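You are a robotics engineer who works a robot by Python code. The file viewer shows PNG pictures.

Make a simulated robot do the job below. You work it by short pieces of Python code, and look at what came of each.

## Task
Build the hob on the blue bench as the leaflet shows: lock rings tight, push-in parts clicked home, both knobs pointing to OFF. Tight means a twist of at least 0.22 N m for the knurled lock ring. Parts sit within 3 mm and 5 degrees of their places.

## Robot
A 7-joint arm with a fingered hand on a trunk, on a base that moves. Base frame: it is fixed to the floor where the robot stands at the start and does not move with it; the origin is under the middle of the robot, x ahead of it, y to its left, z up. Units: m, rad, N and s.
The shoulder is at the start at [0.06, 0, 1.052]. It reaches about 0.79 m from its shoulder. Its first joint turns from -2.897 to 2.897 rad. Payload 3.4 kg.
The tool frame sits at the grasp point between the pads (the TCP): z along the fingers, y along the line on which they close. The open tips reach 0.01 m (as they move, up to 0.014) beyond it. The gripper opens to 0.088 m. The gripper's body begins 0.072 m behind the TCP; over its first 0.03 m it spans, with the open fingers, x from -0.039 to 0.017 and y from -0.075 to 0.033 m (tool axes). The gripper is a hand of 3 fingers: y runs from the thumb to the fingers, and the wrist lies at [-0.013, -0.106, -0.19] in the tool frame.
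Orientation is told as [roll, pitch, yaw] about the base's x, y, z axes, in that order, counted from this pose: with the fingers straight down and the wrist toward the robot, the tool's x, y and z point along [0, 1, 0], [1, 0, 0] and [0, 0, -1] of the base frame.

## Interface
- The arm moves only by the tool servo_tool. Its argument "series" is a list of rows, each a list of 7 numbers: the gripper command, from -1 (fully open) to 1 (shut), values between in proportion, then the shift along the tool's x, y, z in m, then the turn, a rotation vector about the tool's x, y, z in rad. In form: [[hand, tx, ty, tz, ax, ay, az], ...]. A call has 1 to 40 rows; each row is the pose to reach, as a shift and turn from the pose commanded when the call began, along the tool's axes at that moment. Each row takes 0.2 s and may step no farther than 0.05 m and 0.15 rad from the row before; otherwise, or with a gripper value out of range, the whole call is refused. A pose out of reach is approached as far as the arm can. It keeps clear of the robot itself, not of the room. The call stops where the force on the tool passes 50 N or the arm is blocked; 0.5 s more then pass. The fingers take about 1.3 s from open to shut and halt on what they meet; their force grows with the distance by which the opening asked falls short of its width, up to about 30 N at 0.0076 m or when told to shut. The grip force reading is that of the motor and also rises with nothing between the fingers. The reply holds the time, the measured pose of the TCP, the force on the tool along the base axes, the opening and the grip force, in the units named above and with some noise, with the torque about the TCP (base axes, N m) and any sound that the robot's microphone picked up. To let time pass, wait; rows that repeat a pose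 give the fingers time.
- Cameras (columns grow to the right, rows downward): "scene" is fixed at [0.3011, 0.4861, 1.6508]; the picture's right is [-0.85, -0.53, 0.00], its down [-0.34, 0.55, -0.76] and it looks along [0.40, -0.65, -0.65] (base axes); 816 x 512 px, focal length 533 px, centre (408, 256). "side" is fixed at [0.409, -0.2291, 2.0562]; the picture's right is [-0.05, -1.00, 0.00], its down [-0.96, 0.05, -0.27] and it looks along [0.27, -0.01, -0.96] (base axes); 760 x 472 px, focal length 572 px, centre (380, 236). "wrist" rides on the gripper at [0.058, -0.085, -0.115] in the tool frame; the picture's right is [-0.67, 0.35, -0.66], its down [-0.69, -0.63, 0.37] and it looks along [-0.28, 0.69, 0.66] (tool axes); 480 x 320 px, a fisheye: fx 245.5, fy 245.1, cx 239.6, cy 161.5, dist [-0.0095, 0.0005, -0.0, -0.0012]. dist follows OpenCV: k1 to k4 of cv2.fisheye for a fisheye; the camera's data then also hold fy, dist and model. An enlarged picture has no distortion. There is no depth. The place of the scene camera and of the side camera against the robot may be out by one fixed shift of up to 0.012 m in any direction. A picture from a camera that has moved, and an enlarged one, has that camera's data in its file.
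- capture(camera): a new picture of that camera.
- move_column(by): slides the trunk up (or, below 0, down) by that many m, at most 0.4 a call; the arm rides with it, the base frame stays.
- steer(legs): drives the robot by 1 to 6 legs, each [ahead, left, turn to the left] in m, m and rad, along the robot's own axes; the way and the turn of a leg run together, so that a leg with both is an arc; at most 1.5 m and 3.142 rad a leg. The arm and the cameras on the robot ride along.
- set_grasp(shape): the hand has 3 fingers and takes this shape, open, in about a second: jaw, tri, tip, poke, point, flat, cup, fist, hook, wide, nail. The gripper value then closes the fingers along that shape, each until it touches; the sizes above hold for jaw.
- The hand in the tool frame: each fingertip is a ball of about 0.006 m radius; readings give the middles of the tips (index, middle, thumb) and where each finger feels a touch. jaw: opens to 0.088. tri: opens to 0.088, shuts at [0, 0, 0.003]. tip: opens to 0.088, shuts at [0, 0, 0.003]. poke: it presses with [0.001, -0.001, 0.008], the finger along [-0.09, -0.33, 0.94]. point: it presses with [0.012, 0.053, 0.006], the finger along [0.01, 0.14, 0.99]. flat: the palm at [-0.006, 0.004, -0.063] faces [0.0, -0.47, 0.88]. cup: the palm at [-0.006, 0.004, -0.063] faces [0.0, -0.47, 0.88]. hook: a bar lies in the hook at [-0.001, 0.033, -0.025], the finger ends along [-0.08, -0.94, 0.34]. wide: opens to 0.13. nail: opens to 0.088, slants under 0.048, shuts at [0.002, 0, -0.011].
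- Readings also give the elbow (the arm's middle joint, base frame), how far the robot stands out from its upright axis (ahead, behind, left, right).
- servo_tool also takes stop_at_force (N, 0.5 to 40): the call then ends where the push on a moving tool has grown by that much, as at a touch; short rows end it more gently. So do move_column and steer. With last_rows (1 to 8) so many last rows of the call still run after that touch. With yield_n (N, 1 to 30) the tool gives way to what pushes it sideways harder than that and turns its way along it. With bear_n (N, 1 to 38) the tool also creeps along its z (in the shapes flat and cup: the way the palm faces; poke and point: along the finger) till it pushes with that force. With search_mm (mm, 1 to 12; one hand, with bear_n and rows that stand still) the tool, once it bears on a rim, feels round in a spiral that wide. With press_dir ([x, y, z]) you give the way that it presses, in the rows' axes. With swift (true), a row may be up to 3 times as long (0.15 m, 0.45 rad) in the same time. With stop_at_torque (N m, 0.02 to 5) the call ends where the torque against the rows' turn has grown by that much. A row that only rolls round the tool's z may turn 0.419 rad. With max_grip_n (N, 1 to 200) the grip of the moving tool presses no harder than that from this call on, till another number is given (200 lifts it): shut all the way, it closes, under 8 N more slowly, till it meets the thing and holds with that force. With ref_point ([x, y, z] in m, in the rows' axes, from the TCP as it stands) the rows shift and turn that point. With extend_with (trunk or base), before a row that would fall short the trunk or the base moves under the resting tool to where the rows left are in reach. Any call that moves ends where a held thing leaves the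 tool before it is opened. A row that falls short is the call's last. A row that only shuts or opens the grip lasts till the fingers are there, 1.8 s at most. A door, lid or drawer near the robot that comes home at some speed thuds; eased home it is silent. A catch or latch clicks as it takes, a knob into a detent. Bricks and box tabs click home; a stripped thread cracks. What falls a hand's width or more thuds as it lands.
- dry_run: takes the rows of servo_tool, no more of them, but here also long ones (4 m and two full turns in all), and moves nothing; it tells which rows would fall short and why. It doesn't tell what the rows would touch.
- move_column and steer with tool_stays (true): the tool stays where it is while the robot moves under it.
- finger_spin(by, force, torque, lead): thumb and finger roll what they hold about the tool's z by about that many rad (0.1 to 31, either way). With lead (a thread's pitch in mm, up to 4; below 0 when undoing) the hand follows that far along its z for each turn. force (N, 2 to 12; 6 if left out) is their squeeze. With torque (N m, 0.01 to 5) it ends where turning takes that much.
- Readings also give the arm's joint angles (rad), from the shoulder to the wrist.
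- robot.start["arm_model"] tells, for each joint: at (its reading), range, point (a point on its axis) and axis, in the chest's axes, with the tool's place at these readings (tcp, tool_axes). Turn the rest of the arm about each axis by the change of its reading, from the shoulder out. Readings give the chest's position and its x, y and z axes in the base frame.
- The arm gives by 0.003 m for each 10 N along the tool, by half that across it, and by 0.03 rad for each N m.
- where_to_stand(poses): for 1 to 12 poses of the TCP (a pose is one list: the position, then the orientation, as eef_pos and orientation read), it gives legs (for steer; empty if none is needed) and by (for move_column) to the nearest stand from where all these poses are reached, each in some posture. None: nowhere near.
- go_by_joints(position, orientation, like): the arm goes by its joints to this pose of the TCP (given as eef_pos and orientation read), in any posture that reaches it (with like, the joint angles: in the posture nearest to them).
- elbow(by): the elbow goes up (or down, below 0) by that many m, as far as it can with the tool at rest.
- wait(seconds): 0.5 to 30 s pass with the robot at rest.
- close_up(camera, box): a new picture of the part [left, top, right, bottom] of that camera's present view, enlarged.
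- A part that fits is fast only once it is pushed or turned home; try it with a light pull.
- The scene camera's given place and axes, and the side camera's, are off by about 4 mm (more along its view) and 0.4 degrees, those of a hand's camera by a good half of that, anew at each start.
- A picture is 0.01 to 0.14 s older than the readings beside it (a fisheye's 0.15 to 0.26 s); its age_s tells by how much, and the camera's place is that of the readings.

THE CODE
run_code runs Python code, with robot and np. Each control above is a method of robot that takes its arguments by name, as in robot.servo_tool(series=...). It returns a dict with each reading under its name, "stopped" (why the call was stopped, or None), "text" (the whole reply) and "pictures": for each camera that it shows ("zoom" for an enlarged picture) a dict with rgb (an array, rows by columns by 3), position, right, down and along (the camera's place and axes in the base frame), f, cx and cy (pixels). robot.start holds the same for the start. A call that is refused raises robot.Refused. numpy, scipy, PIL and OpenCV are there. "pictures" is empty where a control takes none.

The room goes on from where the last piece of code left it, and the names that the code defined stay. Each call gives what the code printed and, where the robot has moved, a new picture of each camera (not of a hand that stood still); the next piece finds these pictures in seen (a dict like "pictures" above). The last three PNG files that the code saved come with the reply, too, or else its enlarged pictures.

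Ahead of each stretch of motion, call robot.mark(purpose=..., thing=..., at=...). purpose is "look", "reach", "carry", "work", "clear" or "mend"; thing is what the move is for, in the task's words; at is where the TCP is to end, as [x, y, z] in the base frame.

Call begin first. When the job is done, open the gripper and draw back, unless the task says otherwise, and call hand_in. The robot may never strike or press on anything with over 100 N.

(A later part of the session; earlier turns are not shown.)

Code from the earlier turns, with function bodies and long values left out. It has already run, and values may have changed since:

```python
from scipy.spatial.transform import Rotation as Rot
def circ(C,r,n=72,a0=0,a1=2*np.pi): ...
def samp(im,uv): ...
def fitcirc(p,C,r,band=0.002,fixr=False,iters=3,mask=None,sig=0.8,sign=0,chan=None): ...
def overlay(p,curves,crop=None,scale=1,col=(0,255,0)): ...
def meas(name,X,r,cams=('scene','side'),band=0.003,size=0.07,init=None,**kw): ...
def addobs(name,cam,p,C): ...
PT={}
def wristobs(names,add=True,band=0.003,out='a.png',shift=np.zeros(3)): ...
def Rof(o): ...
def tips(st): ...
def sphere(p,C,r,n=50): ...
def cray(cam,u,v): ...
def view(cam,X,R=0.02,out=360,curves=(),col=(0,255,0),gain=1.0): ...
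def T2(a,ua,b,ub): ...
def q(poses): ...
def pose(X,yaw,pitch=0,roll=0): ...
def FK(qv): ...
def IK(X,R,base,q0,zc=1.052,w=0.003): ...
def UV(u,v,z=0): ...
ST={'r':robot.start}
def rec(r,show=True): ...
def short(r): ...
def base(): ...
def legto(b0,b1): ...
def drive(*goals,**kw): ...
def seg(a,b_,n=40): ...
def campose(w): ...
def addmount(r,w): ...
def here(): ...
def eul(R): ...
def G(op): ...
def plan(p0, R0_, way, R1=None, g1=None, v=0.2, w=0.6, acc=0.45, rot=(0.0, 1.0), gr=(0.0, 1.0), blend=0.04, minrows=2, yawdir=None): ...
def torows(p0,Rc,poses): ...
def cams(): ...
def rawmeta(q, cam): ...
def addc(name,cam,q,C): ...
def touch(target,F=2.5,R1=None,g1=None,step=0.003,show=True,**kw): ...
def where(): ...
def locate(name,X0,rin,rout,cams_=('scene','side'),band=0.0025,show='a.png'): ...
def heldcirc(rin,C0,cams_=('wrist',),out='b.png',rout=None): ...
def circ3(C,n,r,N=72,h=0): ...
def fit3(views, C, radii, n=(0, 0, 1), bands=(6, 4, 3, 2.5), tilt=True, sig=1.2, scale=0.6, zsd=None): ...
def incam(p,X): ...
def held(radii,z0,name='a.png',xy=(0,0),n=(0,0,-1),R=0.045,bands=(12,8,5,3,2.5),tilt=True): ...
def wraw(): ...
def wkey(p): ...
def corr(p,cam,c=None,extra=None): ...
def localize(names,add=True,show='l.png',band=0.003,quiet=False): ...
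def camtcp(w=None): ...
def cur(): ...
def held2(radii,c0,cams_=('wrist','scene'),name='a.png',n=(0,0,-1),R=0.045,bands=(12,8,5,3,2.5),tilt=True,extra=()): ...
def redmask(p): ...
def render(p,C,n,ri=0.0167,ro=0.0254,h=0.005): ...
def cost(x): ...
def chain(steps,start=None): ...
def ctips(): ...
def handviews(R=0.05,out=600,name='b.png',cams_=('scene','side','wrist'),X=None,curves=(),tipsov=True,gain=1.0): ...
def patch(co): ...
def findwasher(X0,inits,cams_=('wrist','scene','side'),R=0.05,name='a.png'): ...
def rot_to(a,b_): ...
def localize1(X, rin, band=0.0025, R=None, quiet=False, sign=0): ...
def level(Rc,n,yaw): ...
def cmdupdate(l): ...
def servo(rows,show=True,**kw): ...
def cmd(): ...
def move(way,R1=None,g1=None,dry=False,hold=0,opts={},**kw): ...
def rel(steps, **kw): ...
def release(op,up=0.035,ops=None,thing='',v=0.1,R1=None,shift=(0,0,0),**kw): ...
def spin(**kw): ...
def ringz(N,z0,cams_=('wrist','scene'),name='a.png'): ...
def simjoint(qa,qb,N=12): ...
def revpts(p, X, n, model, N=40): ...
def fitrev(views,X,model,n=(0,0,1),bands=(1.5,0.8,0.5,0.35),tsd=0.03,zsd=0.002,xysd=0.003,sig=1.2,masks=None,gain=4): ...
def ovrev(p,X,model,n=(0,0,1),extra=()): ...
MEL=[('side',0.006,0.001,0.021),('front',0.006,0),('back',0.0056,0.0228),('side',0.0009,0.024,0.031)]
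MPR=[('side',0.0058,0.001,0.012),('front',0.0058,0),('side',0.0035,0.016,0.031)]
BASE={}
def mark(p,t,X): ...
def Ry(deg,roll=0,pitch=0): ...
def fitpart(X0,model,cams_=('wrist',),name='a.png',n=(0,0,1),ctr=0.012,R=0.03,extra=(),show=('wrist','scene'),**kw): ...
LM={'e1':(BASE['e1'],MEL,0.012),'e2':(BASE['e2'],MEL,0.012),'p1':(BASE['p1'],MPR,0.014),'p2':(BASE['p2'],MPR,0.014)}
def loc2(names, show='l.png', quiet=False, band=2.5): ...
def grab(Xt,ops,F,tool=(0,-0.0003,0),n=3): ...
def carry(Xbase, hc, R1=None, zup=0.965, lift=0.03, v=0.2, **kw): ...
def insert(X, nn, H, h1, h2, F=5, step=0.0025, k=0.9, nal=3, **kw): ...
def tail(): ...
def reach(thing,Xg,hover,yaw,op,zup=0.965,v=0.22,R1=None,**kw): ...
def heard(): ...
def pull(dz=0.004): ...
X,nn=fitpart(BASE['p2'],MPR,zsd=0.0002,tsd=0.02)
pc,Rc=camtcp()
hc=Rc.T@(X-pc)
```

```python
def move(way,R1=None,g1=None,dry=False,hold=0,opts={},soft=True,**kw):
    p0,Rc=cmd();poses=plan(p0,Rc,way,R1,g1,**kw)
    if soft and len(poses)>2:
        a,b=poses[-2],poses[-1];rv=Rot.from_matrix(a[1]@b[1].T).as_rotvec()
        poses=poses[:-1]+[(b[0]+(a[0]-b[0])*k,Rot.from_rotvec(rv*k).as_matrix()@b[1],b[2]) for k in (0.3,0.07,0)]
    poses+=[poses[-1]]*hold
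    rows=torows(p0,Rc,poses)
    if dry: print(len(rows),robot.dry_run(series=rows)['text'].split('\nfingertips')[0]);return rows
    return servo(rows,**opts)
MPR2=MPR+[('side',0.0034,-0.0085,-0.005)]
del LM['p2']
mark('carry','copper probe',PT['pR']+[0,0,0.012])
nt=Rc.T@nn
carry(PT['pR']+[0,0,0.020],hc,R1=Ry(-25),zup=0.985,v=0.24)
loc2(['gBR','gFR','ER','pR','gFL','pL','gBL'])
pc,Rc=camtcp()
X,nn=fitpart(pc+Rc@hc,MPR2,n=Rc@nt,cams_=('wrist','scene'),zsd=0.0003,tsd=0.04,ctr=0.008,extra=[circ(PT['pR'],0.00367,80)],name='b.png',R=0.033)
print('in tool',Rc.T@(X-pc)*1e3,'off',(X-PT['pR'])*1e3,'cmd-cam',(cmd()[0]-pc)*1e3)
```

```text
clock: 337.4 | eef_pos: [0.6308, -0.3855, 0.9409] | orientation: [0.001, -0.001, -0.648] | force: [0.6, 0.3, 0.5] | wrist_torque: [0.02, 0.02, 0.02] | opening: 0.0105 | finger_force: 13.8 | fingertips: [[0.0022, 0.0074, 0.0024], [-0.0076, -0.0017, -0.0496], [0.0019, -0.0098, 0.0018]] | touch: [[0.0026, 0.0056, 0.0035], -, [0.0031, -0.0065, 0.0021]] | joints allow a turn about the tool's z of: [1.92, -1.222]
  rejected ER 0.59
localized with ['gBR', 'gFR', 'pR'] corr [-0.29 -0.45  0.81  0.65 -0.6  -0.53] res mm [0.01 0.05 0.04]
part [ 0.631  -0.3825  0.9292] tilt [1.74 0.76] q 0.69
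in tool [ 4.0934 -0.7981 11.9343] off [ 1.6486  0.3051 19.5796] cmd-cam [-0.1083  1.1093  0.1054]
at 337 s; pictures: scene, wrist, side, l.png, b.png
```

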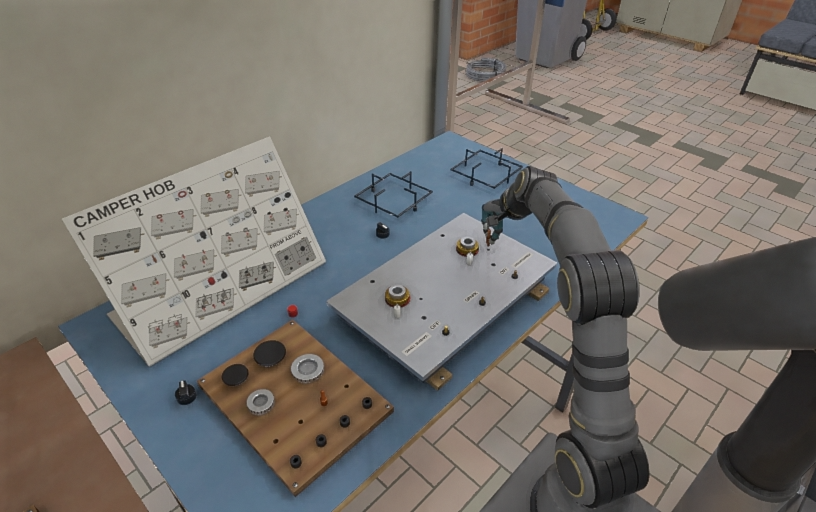

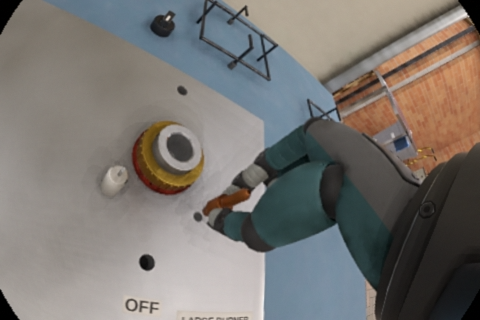

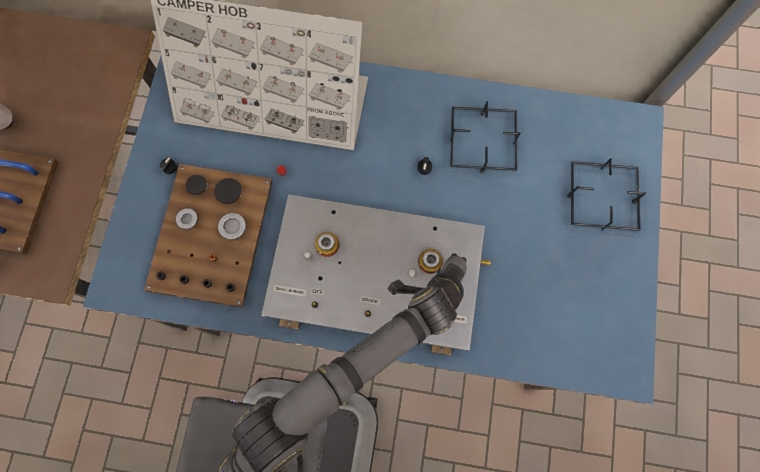

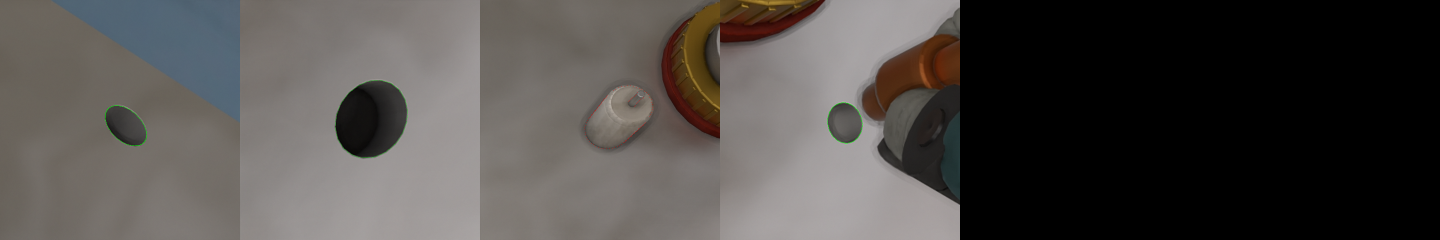

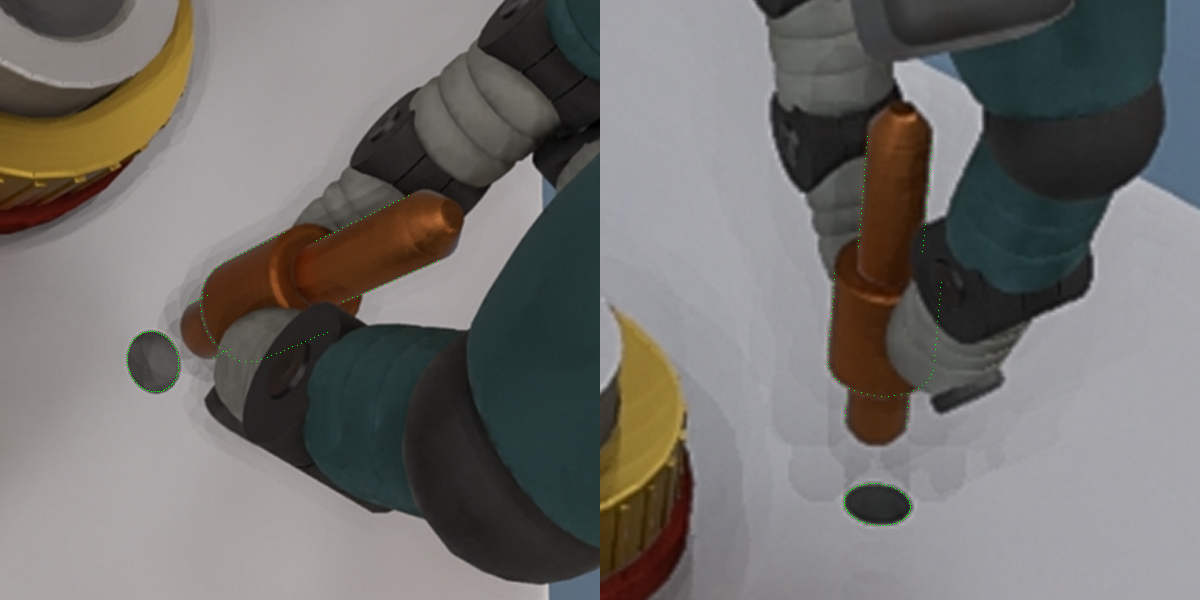

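```python
mark('work','copper probe',PT['pR']+[0,0,0.012])
insert(X,nn,PT['pR'],0.013,-0.002,F=8);tail()
if heard(): pull(0.0045)
loc2(['gFR','gBR','ER'],show=None)
pc,Rc=camtcp()
X,nn=fitpart(PT['pR'],MPR,cams_=('wrist','scene'),zsd=0.002,tsd=0.03,xysd=0.0003,ctr=0.012,extra=[circ(PT['pR'],0.00367,80)])
print('in tool',Rc.T@(X-pc)*1e3,'off',(X-PT['pR'])*1e3,'cmd-cam',(cmd()[0]-pc)*1e3)
```

```text
clock: 340.0 | eef_pos: [0.6271, -0.3867, 0.923] | orientation: [0.026, -0.014, -0.649] | force: [0.7, -0.8, -0.1] | wrist_torque: [-0.01, 0.03, 0.01] | opening: 0.0111 | finger_force: 13.7 | fingertips: [[0.0022, 0.0074, 0.0024], [-0.0076, -0.0017, -0.0496], [0.0023, -0.0099, 0.0016]] | touch: [[0.0038, 0.006, 0.0024], -, [0.0029, -0.0056, 0.0011]] | joints allow a turn about the tool's z of: [1.92, -1.396] | stopped in row 9: the force on the tool changed by as much as was asked; the commanded pose now lies on the row's line, as far along as the tool got
stopped in row 9: the force on the tool changed by as much as was asked; the commanded pose now lies on the row's line, as far along as the tool got
localized with ['gFR', 'gBR', 'ER'] corr [-0.47  0.99  0.34  0.56 -0.18 -0.8 ] res mm [0.06 0.02 0.09]
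part [ 0.6294 -0.3833  0.911 ] tilt [-1.65 -0.56] q 0.76
in tool [ 4.1725 -0.0233 11.8305] off [ 0.1268 -0.493   1.3836] cmd-cam [0.468  0.097  0.2638]
at 340 s; pictures: scene, wrist, side, a.png
```

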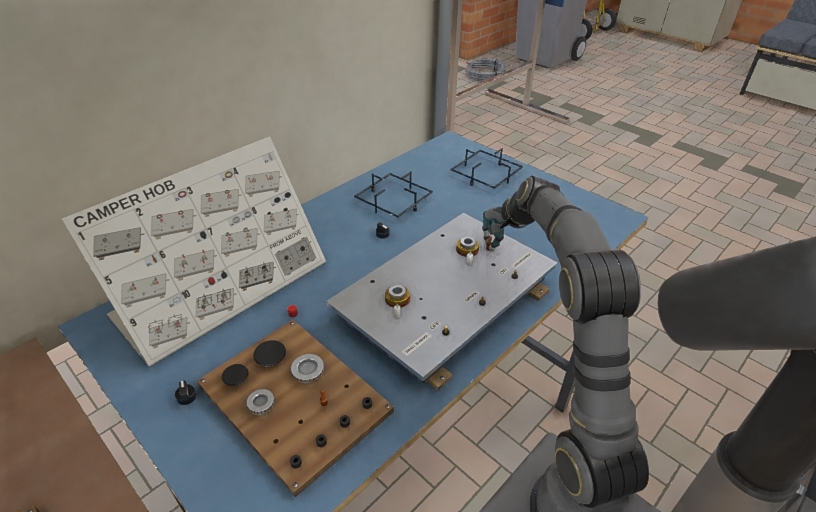

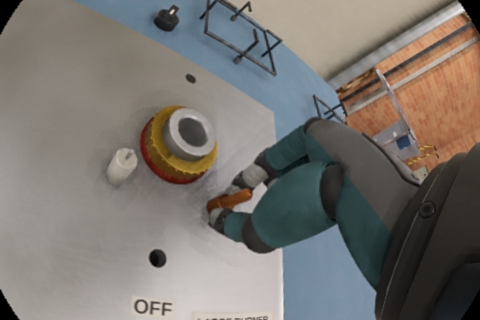

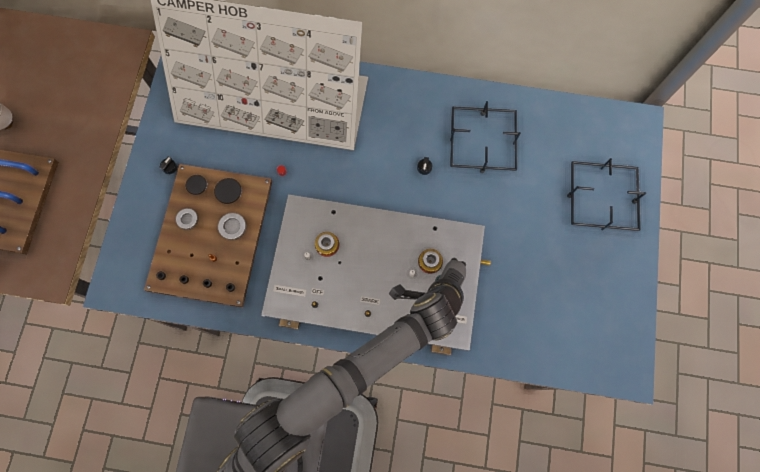

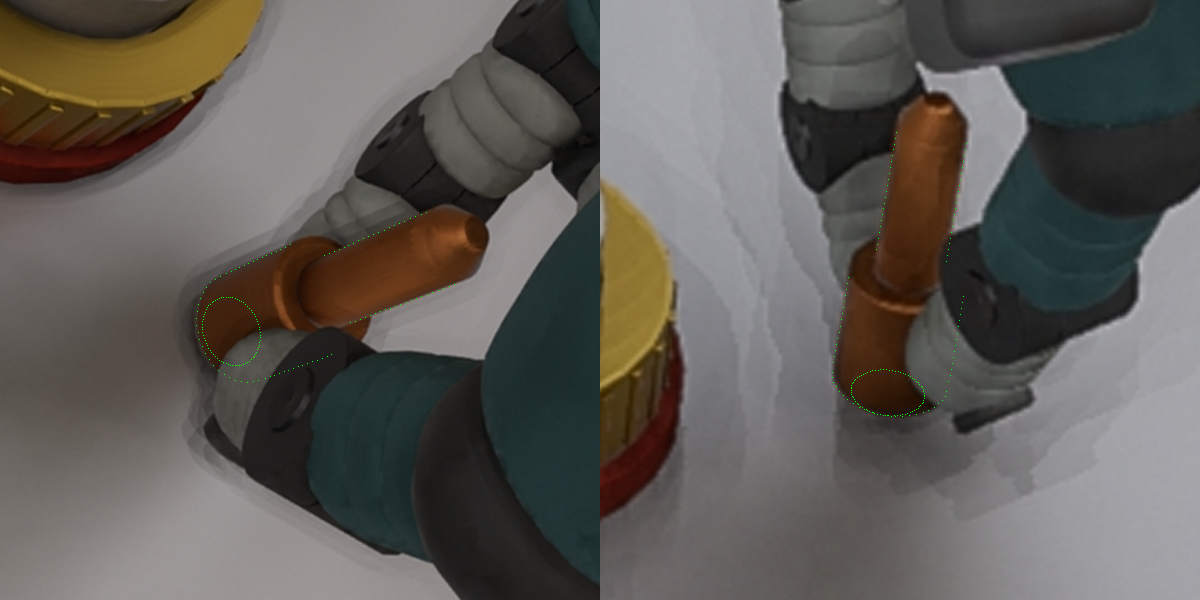

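```python
rel([([0.0004,0.0006,-0.0015*i],None) for i in range(1,5)],stop_at_force=14,max_grip_n=17);tail()
loc2(['gFR','gBR','ER'],show=None)
pc,Rc=camtcp()
X,nn=fitpart(PT['pR'],MPR,cams_=('wrist','scene'),zsd=0.002,tsd=0.03,xysd=0.0003,ctr=0.012,extra=[circ(PT['pR'],0.00367,80)])
print('in tool',Rc.T@(X-pc)*1e3,'off',(X-PT['pR'])*1e3,'cmd-cam',(cmd()[0]-pc)*1e3)
```

```text
clock: 341.4 | eef_pos: [0.6283, -0.3858, 0.9203] | orientation: [0.026, -0.014, -0.647] | force: [1.4, -2.0, 4.9] | wrist_torque: [0.02, -0.04, -0.02] | opening: 0.0084 | finger_force: 16.9 | fingertips: [[0.001, 0.0081, 0.0035], [-0.0076, -0.0017, -0.0496], [0.0003, -0.0089, 0.0012]] | touch: [[0.0023, 0.0052, 0.0022], -, [0.0014, -0.005, 0.001]] | joints allow a turn about the tool's z of: [1.92, -1.396] | heard: snap
heard: snap
localized with ['gFR', 'gBR', 'ER'] corr [ 1.13  0.21  0.24  0.45  0.4  -0.48] res mm [0.02 0.02 0.02]
part [ 0.6292 -0.3819  0.9119] tilt [-5.39 13.9 ] q 0.69
in tool [ 4.7606 -1.4496  9.4612] off [-0.0771  0.9574  2.291 ] cmd-cam [ 0.5531  0.8081 -3.6211]
at 341 s; pictures: scene, wrist, side, a.png
```

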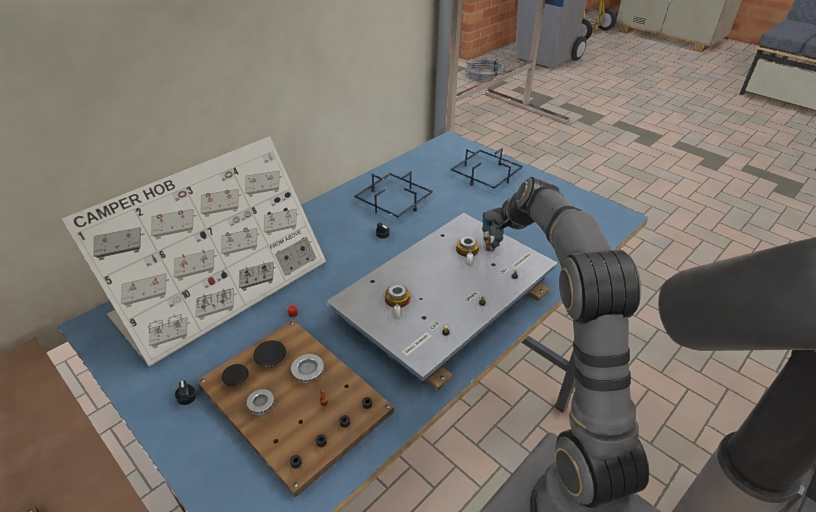

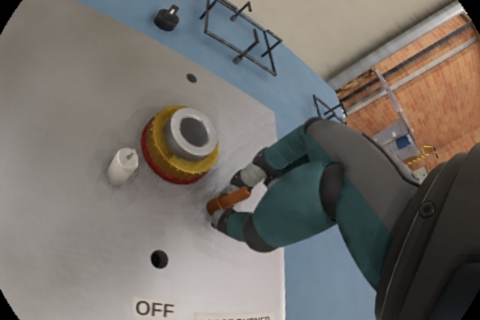

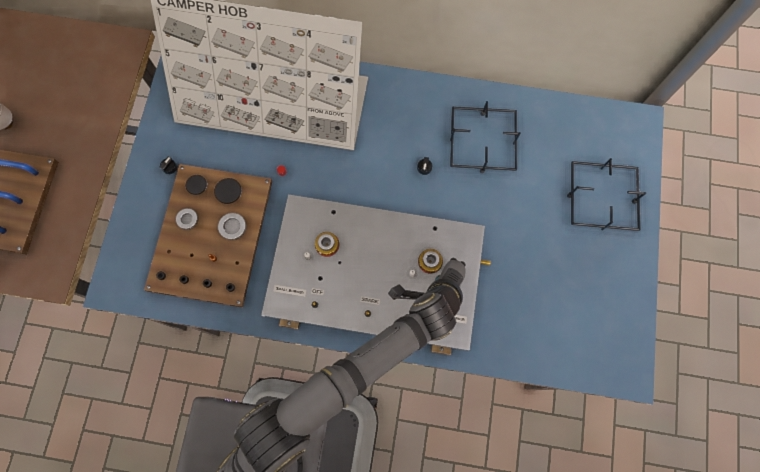

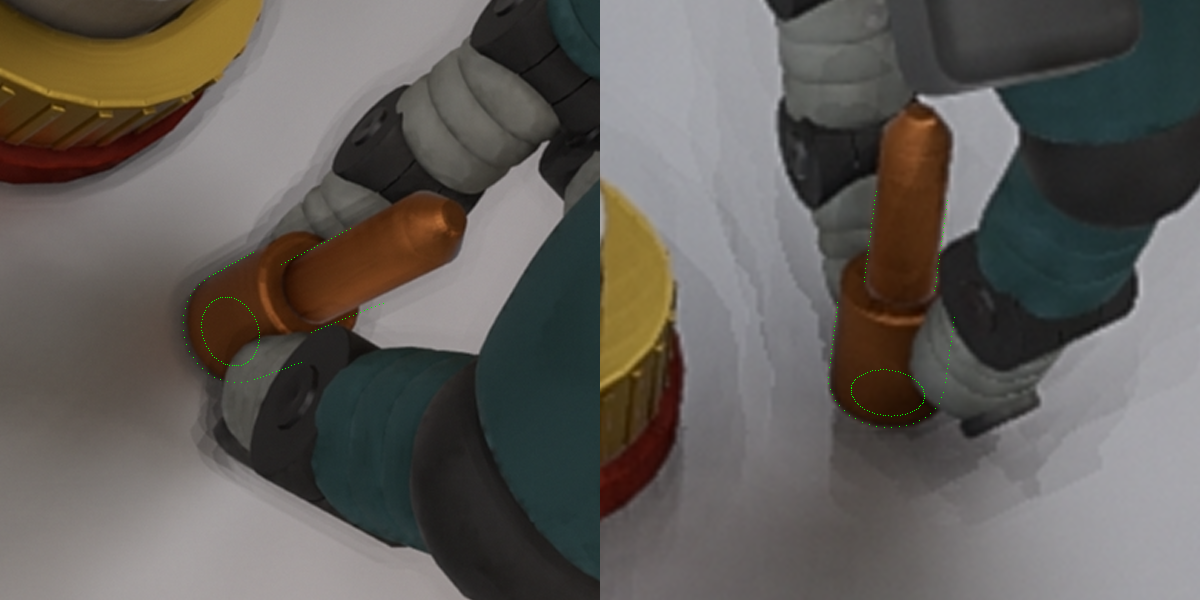

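```python
pull(0.0055)
loc2(['gFR','gBR','ER'],show=None)
pc,Rc=camtcp()
X,nn=fitpart(PT['pR'],MPR,cams_=('wrist','scene'),zsd=0.002,tsd=0.002,xysd=0.0001,ctr=0.012,extra=[circ(PT['pR'],0.00367,80)])
print('in tool',Rc.T@(X-pc)*1e3,'off',(X-PT['pR'])*1e3,'cmd-cam',(cmd()[0]-pc)*1e3)
```

```text
clock: 342.5 | eef_pos: [0.6272, -0.3863, 0.9224] | orientation: [0.023, -0.013, -0.649] | force: [-0.2, -0.7, -3.0] | mean force: [0.16, -1.82, -3.23] | wrist_torque: [-0.02, -0.01, 0.03] | opening: 0.008 | finger_force: 16.7 | fingertips: [[0.001, 0.0081, 0.0035], [-0.0076, -0.0017, -0.0496], [0.0008, -0.0088, 0.0019]] | touch: [[0.001, 0.005, 0.0034], -, [0.003, -0.0051, 0.0019]] | joints allow a turn about the tool's z of: [1.92, -1.396]

rose 2.1 mm
  rejected ER 0.6
localized with ['gFR', 'gBR'] corr [-0.46  0.2  -0.71  0.23 -0.68 -0.5 ] res mm [0.02 0.02]
part [ 0.6294 -0.382   0.9101] tilt [2.89 0.06] q 0.73
in tool [ 4.5905 -1.1178 12.2794] off [0.0685 0.767  0.4759] cmd-cam [0.5415 0.4577 1.0617]
at 343 s; pictures: scene, wrist, side, a.png
```

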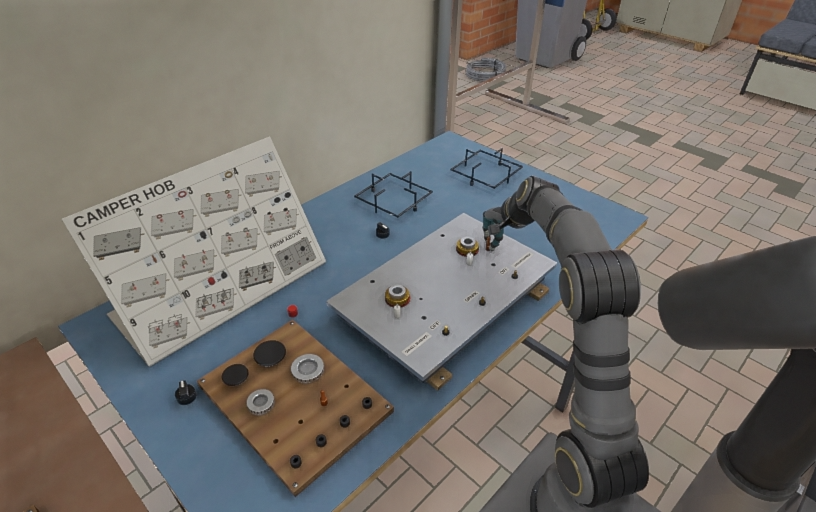

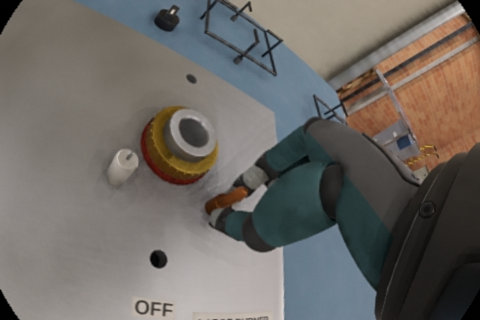

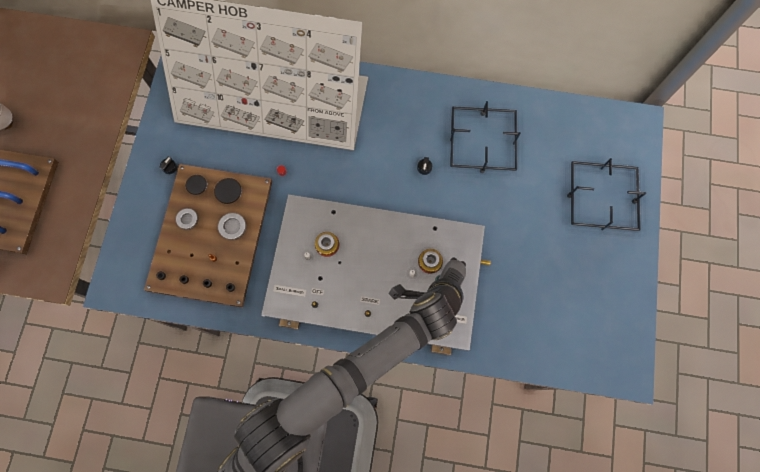

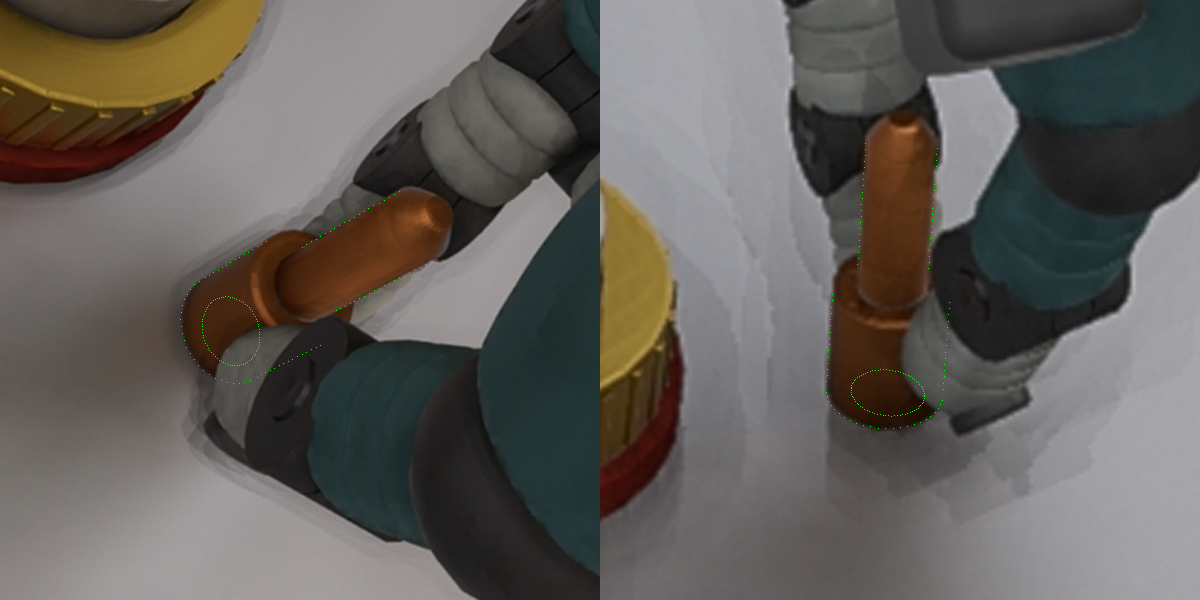

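```python
release(0.022,up=0.042,thing='copper probe',v=0.12)
LM['PR']=(PT['pR']+[0,0,-0.0002],MPR,0.014)
reach('second copper probe',np.r_[BASE['p1'][:2],0.879],0.012,-5,0.028,zup=0.975,v=0.24)
loc2(['p1','g1','g2','g3','g4','crL','crS'])
X,nn=fitpart(BASE['p1'],MPR,zsd=0.0001,tsd=0.002,name=None)
pc,Rc=camtcp();print('tips-part',(ctips()[[0,2]]-X)*1e3,'reading-cam',(here()[0]-pc)*1e3,'cmd-cam',(cmd()[0]-pc)*1e3)
X,nn=fitpart(PT['pR'],MPR,cams_=('scene','side'),show=('scene','side'),zsd=0.002,tsd=0.03,ctr=0.015,R=0.028,name='b.png');print('pR',(X-PT['pR'])*1e3)
```

```text
clock: 344.8 | eef_pos: [0.6267, -0.3862, 0.9654] | orientation: [0.023, -0.013, -0.649] | force: [1.4, 0.7, -0.4] | wrist_torque: [0.0, 0.02, 0.0] | opening: 0.023 | finger_force: 0.1 | fingertips: [[0.0011, 0.0162, 0.0037], [-0.0084, -0.0025, -0.0399], [-0.0007, -0.017, 0.0022]] | joints allow a turn about the tool's z of: [1.745, -1.222]
clock: 348.6 | eef_pos: [0.7074, 0.098, 0.8932] | orientation: [0.003, 0.004, -0.302] | force: [0.4, 0.7, -0.5] | wrist_torque: [0.0, 0.05, -0.03] | opening: 0.0264 | finger_force: 0.1 | fingertips: [[0.0004, 0.0195, 0.003], [-0.0081, -0.0031, -0.039], [0.0007, -0.021, 0.0037]] | joints allow a turn about the tool's z of: [1.92, -0.349]
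  rejected crL 0.26
localized with ['p1', 'g1', 'g2', 'g3', 'crS'] corr [-0.29  0.46 -0.13  1.24  0.28  0.01] res mm [0.06 0.09 0.09 0.13 0.04]
part [0.7079 0.098  0.8654] tilt [-0.02 -0.29] q 0.76
tips-part [[ 19.0307  -4.7534  23.5246]
 [-19.5478   7.5808  22.8957]] reading-cam [-0.754  -0.6746  1.2328] cmd-cam [-0.5162 -0.7784 -0.2339]
part [ 0.6294 -0.3823  0.9097] tilt [ 4.39 -2.88] q 0.58
pR [0.0896 0.4968 0.0494]
at 349 s; pictures: scene, wrist, side, l.png, b.png
```

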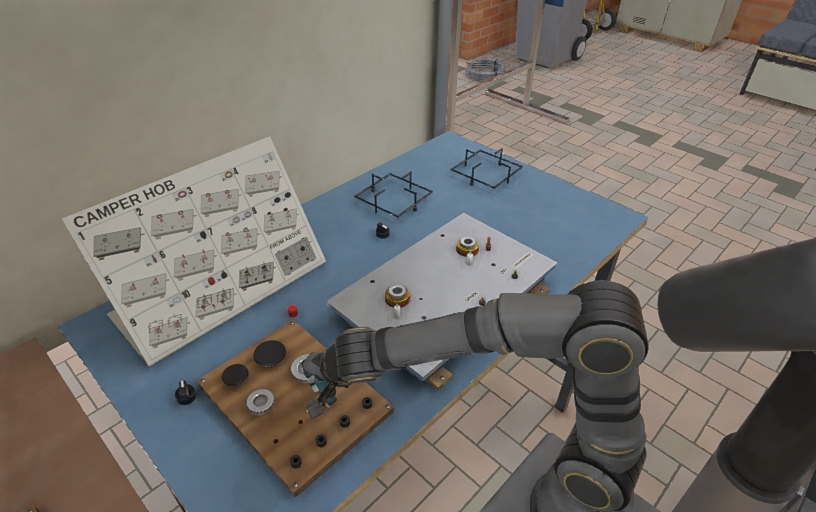

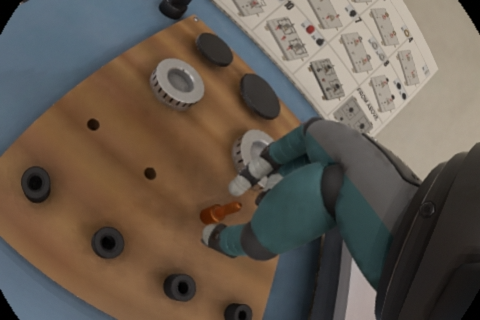

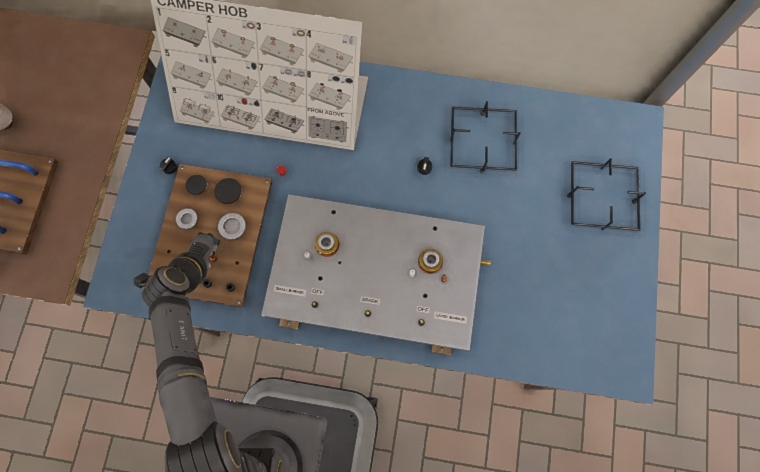

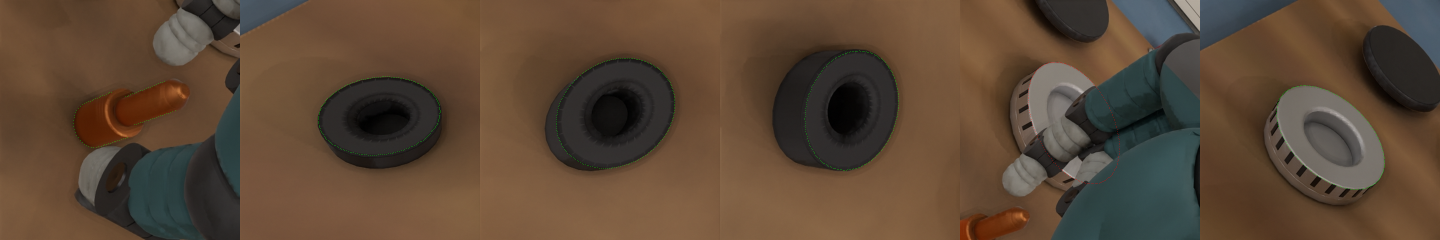

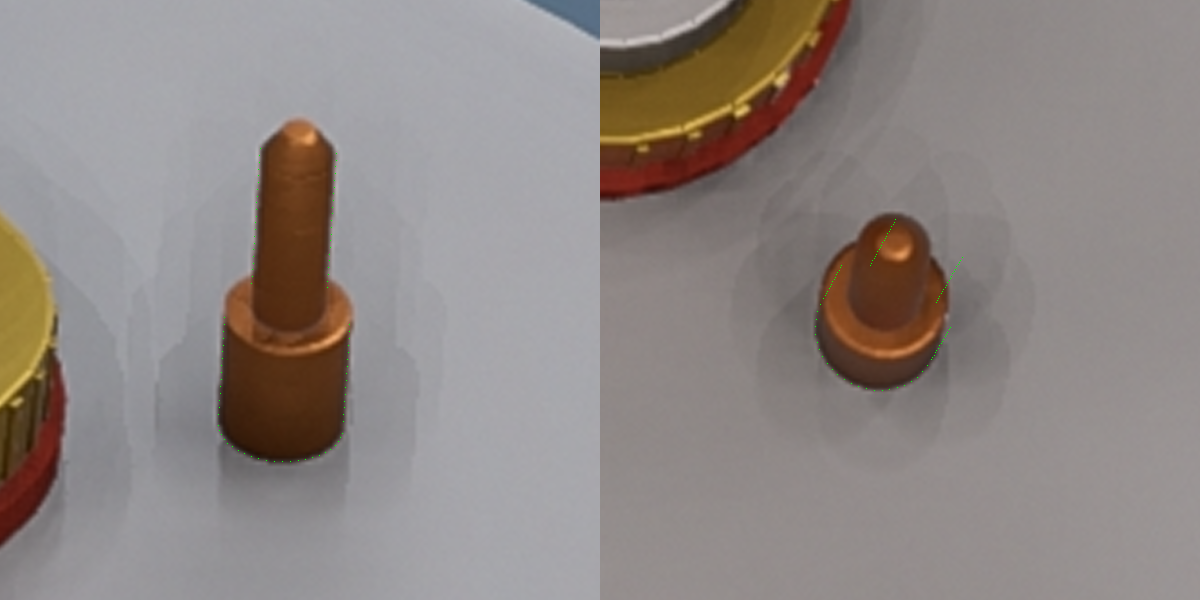

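```python
va,vb=[view(c,PT['pR']+[0,0,0.015],0.028,600) for c in ('scene','side')]
t,e=T2(va,(299,129),vb,(296,244));print('tip of right probe',(t-PT['pR'])*1e3,e)
grab(np.r_[BASE['p1'][:2],0.879],[0.015,0.002,0.002],15,tool=(0.0005,-0.0005,0))
loc2(['g1','g2','g3','g4','crS'],show=None)
X,nn=fitpart(BASE['p1'],MPR,zsd=0.0002,tsd=0.02)
pc,Rc=camtcp();hc=Rc.T@(X-pc);nt=Rc.T@nn;print('in tool',hc*1e3,'moved',(X-BASE['p1'])*1e3)
```

```text
tip of right probe [ 1.094   2.7889 36.5534] 0.12
shift [ -0.07  -1.46 -12.97]
clock: 351.2 | eef_pos: [0.7076, 0.0963, 0.8791] | orientation: [0.003, 0.004, -0.304] | force: [-0.6, 0.5, -0.4] | mean force: [-0.06, -0.06, 0.12] | wrist_torque: [0.01, 0.0, 0.02] | opening: 0.0092 | finger_force: 12.7 | fingertips: [[0.0002, 0.0098, 0.0026], [-0.0071, -0.0028, -0.0425], [-0.0005, -0.008, 0.0018]] | touch: [[0.0006, 0.0071, 0.003], -, [0.0006, -0.005, 0.0022]] | joints allow a turn about the tool's z of: [2.094, -0.175]
localized with ['g1', 'g2', 'g3', 'crS'] corr [-0.26 -0.7   0.67  1.37 -0.3   0.43] res mm [0.02 0.12 0.09 0.03]
part [0.7091 0.0977 0.8654] tilt [ 1.74 -1.76] q 0.73
in tool [ 1.213   0.617  12.9187] moved [ 1.3221 -0.1391 -0.0397]
at 351 s; pictures: scene, wrist, side, a.png
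```

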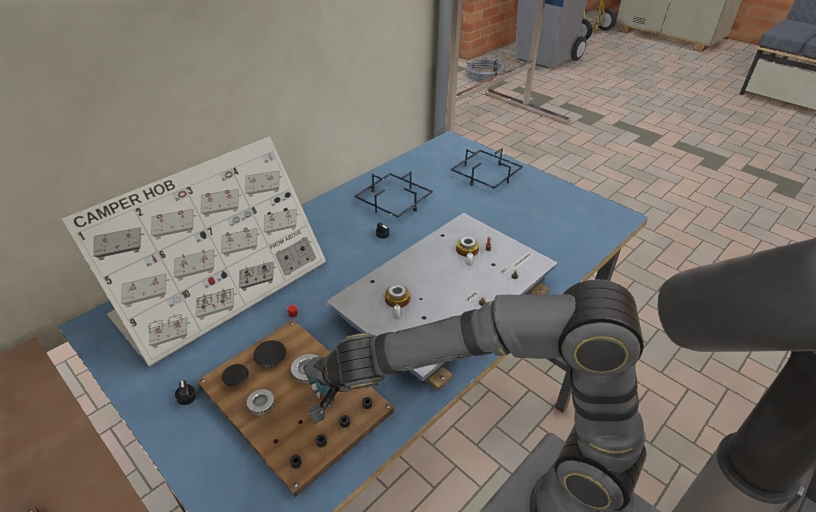

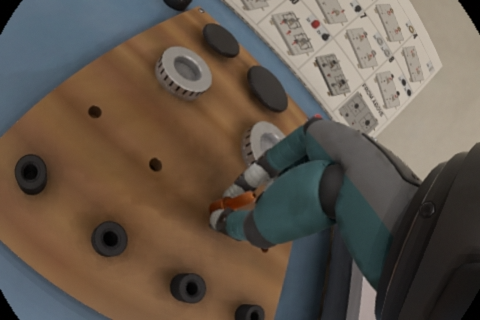

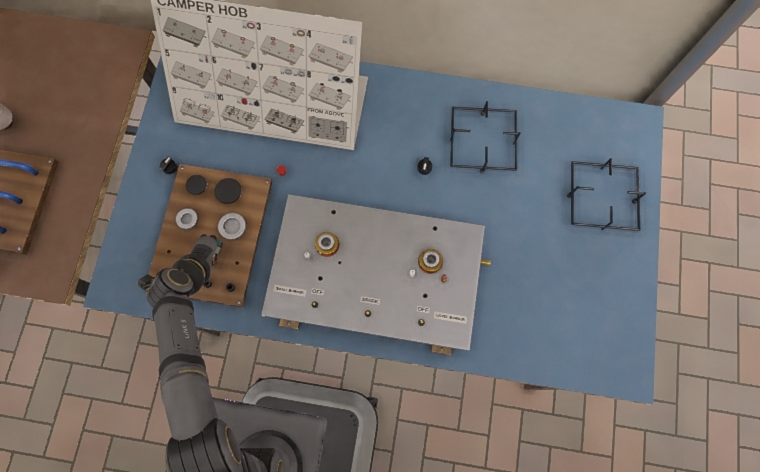

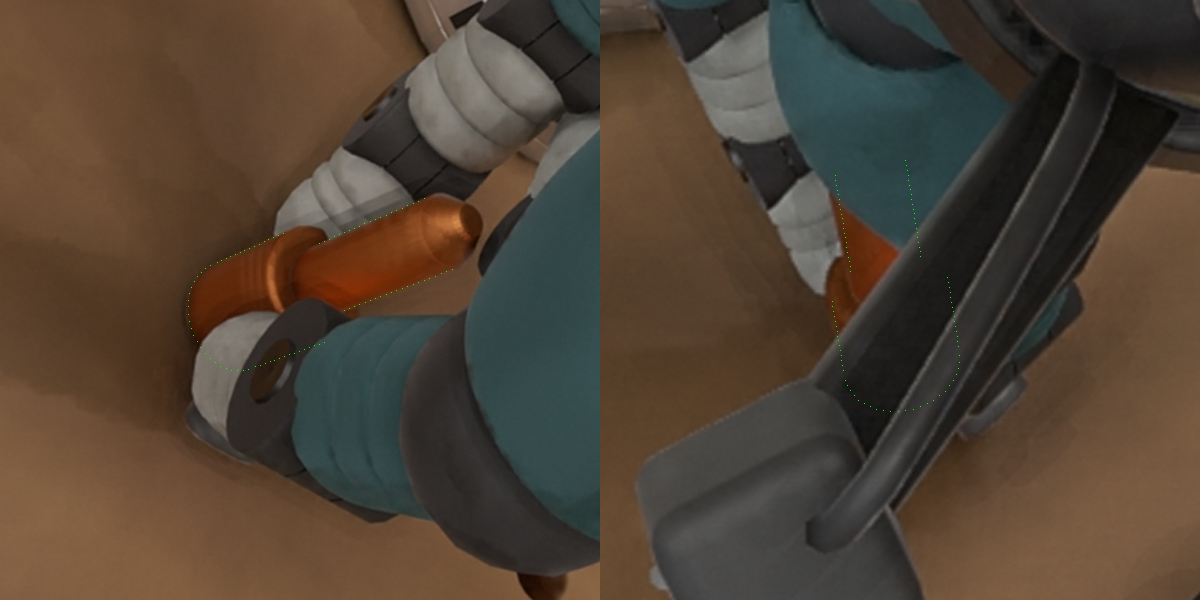

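```python
del LM['p1'],LM['PR']
mark('carry','second copper probe',PT['pL']+[0,0,0.013])
carry(PT['pL']+[0,0,0.020],hc,R1=Ry(-20),zup=0.985,v=0.22)
loc2(['gBL','gFL','EL','pL','gFR','gBR','ER'])
pc,Rc=camtcp()
MPR3=MPR2+[('back',0.0057,0.0138),((-60,60),0.0035,0.0142)]
X,nn=fitpart(pc+Rc@hc,MPR2,n=Rc@nt,cams_=('wrist','scene'),zsd=0.0003,tsd=0.04,ctr=0.01,extra=[circ(PT['pL'],0.00367,80)],name='b.png',R=0.033)
print('in tool',Rc.T@(X-pc)*1e3,'off',(X-PT['pL'])*1e3,'cmd-cam',(cmd()[0]-pc)*1e3)
```

```text
clock: 354.4 | eef_pos: [0.674, -0.1718, 0.9444] | orientation: [0.001, 0.002, -0.567] | force: [0.2, 0.7, 0.2] | wrist_torque: [0.0, 0.02, 0.01] | opening: 0.0084 | finger_force: 7.3 | fingertips: [[-0.0004, 0.0117, 0.0027], [-0.007, -0.0019, -0.0497], [-0.0001, -0.0092, 0.0016]] | touch: [[0.0014, 0.0056, 0.0038], -, [0.0009, -0.0039, 0.002]] | joints allow a turn about the tool's z of: [2.094, -2.443]
  rejected gBR 0.52
localized with ['gBL', 'gFL', 'EL', 'pL', 'gFR', 'ER'] corr [0.58 0.56 0.86 1.36 0.07 0.57] res mm [0.03 0.08 0.19 0.11 0.08 0.04]
part [ 0.6767 -0.1716  0.9293] tilt [0.93 0.47] q 0.61
in tool [ 1.5123  1.8371 14.7806] off [ 0.7766  0.0714 19.5862] cmd-cam [ 0.2095 -0.2689 -0.8365]
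at 354 s; pictures: scene, wrist, side, l.png, b.png
```

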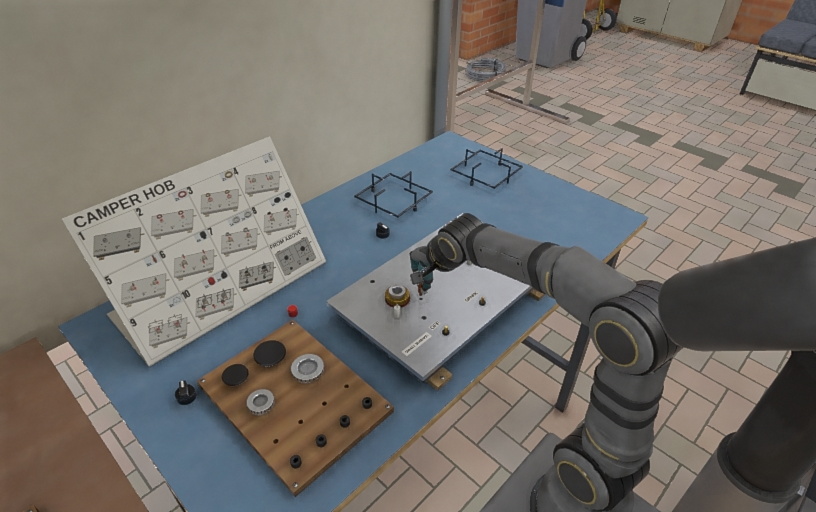

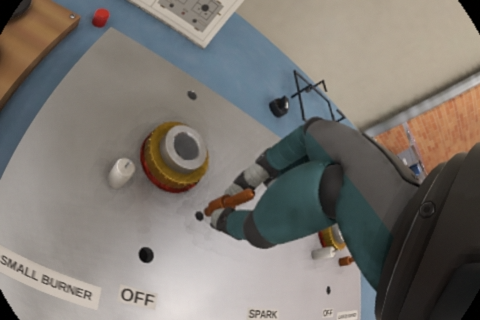

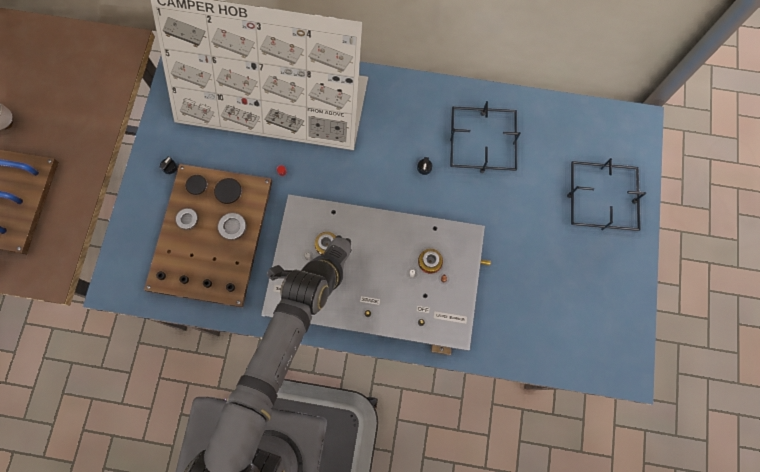

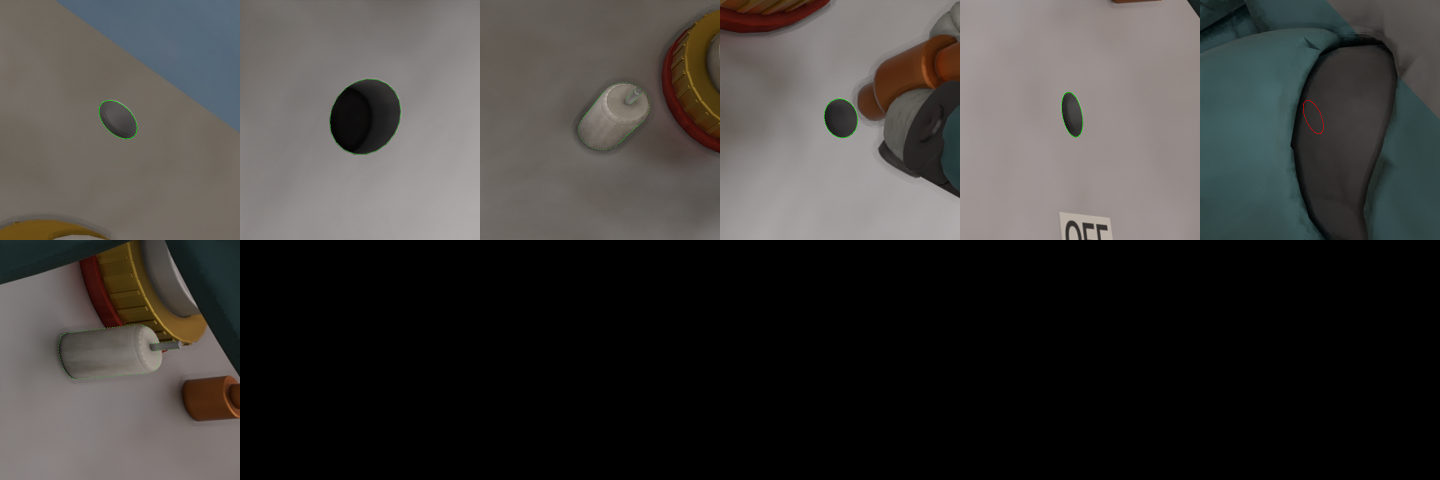

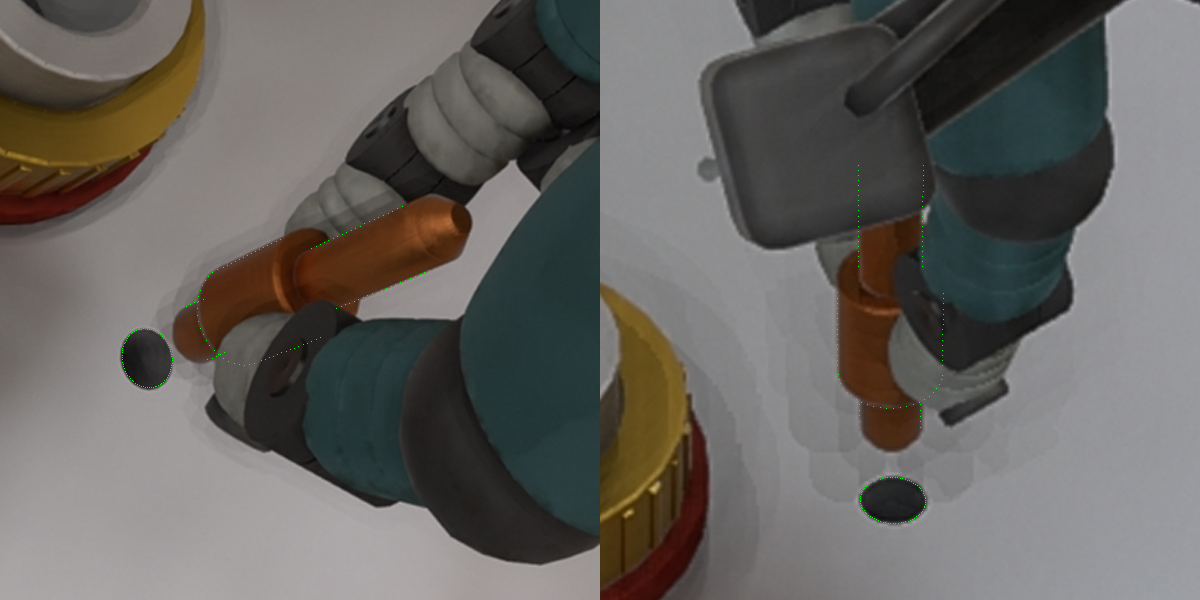

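```python
mark('work','second copper probe',PT['pL']+[0,0,0.014])
Xm=pc+Rc@np.array([1.8,1.35,14.0])*1e-3;print((Xm-PT['pL'])*1e3)
insert(Xm,nn*[0.5,0.5,1],PT['pL'],0.013,-0.001,F=5);tail()
loc2(['gBL','gFL','EL','gFR'],show=None)
pc,Rc=camtcp()
X,nn=fitpart(PT['pL']+[0,0,0.001],MPR,cams_=('wrist','scene'),zsd=0.002,tsd=0.02,xysd=0.0001,ctr=0.014,extra=[circ(PT['pL'],0.00367,80),seg(PT['pL'],PT['pL']+[0,0,0.0365])])
print('in tool',Rc.T@(X-pc)*1e3,'off',(X-PT['pL'])*1e3,'cmd-cam',(cmd()[0]-pc)*1e3)
```

```text
[ 0.5171  0.5744 20.3665]
clock: 356.8 | eef_pos: [0.6736, -0.1725, 0.9259] | orientation: [0.012, -0.005, -0.568] | force: [0.2, -0.9, 1.3] | wrist_torque: [0.0, 0.0, -0.01] | opening: 0.0076 | finger_force: 14.7 | fingertips: [[-0.0003, 0.0098, 0.0028], [-0.007, -0.0019, -0.0497], [0.0004, -0.0075, 0.0019]] | touch: [[0.0002, 0.0074, 0.0028], -, [0.0009, -0.004, 0.0017]] | joints allow a turn about the tool's z of: [2.269, 0.0] | stopped in row 9: the force on the tool changed by as much as was asked; the commanded pose now lies on the row's line, as far along as the tool got
stopped in row 9: the force on the tool changed by as much as was asked; the commanded pose now lies on the row's line, as far along as the tool got
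localized with ['gBL', 'gFL', 'EL', 'gFR'] corr [-0.04  0.06  0.89  1.68  0.3  -0.82] res mm [0.03 0.11 0.14 0.01]
part [ 0.6761 -0.1717  0.9118] tilt [-0.24 -0.87] q 0.68
in tool [ 2.4035  1.5662 13.7371] off [ 0.1726 -0.0076  2.1834] cmd-cam [0.2925 0.4497 0.3503]
at 357 s; pictures: scene, wrist, side, a.png
```

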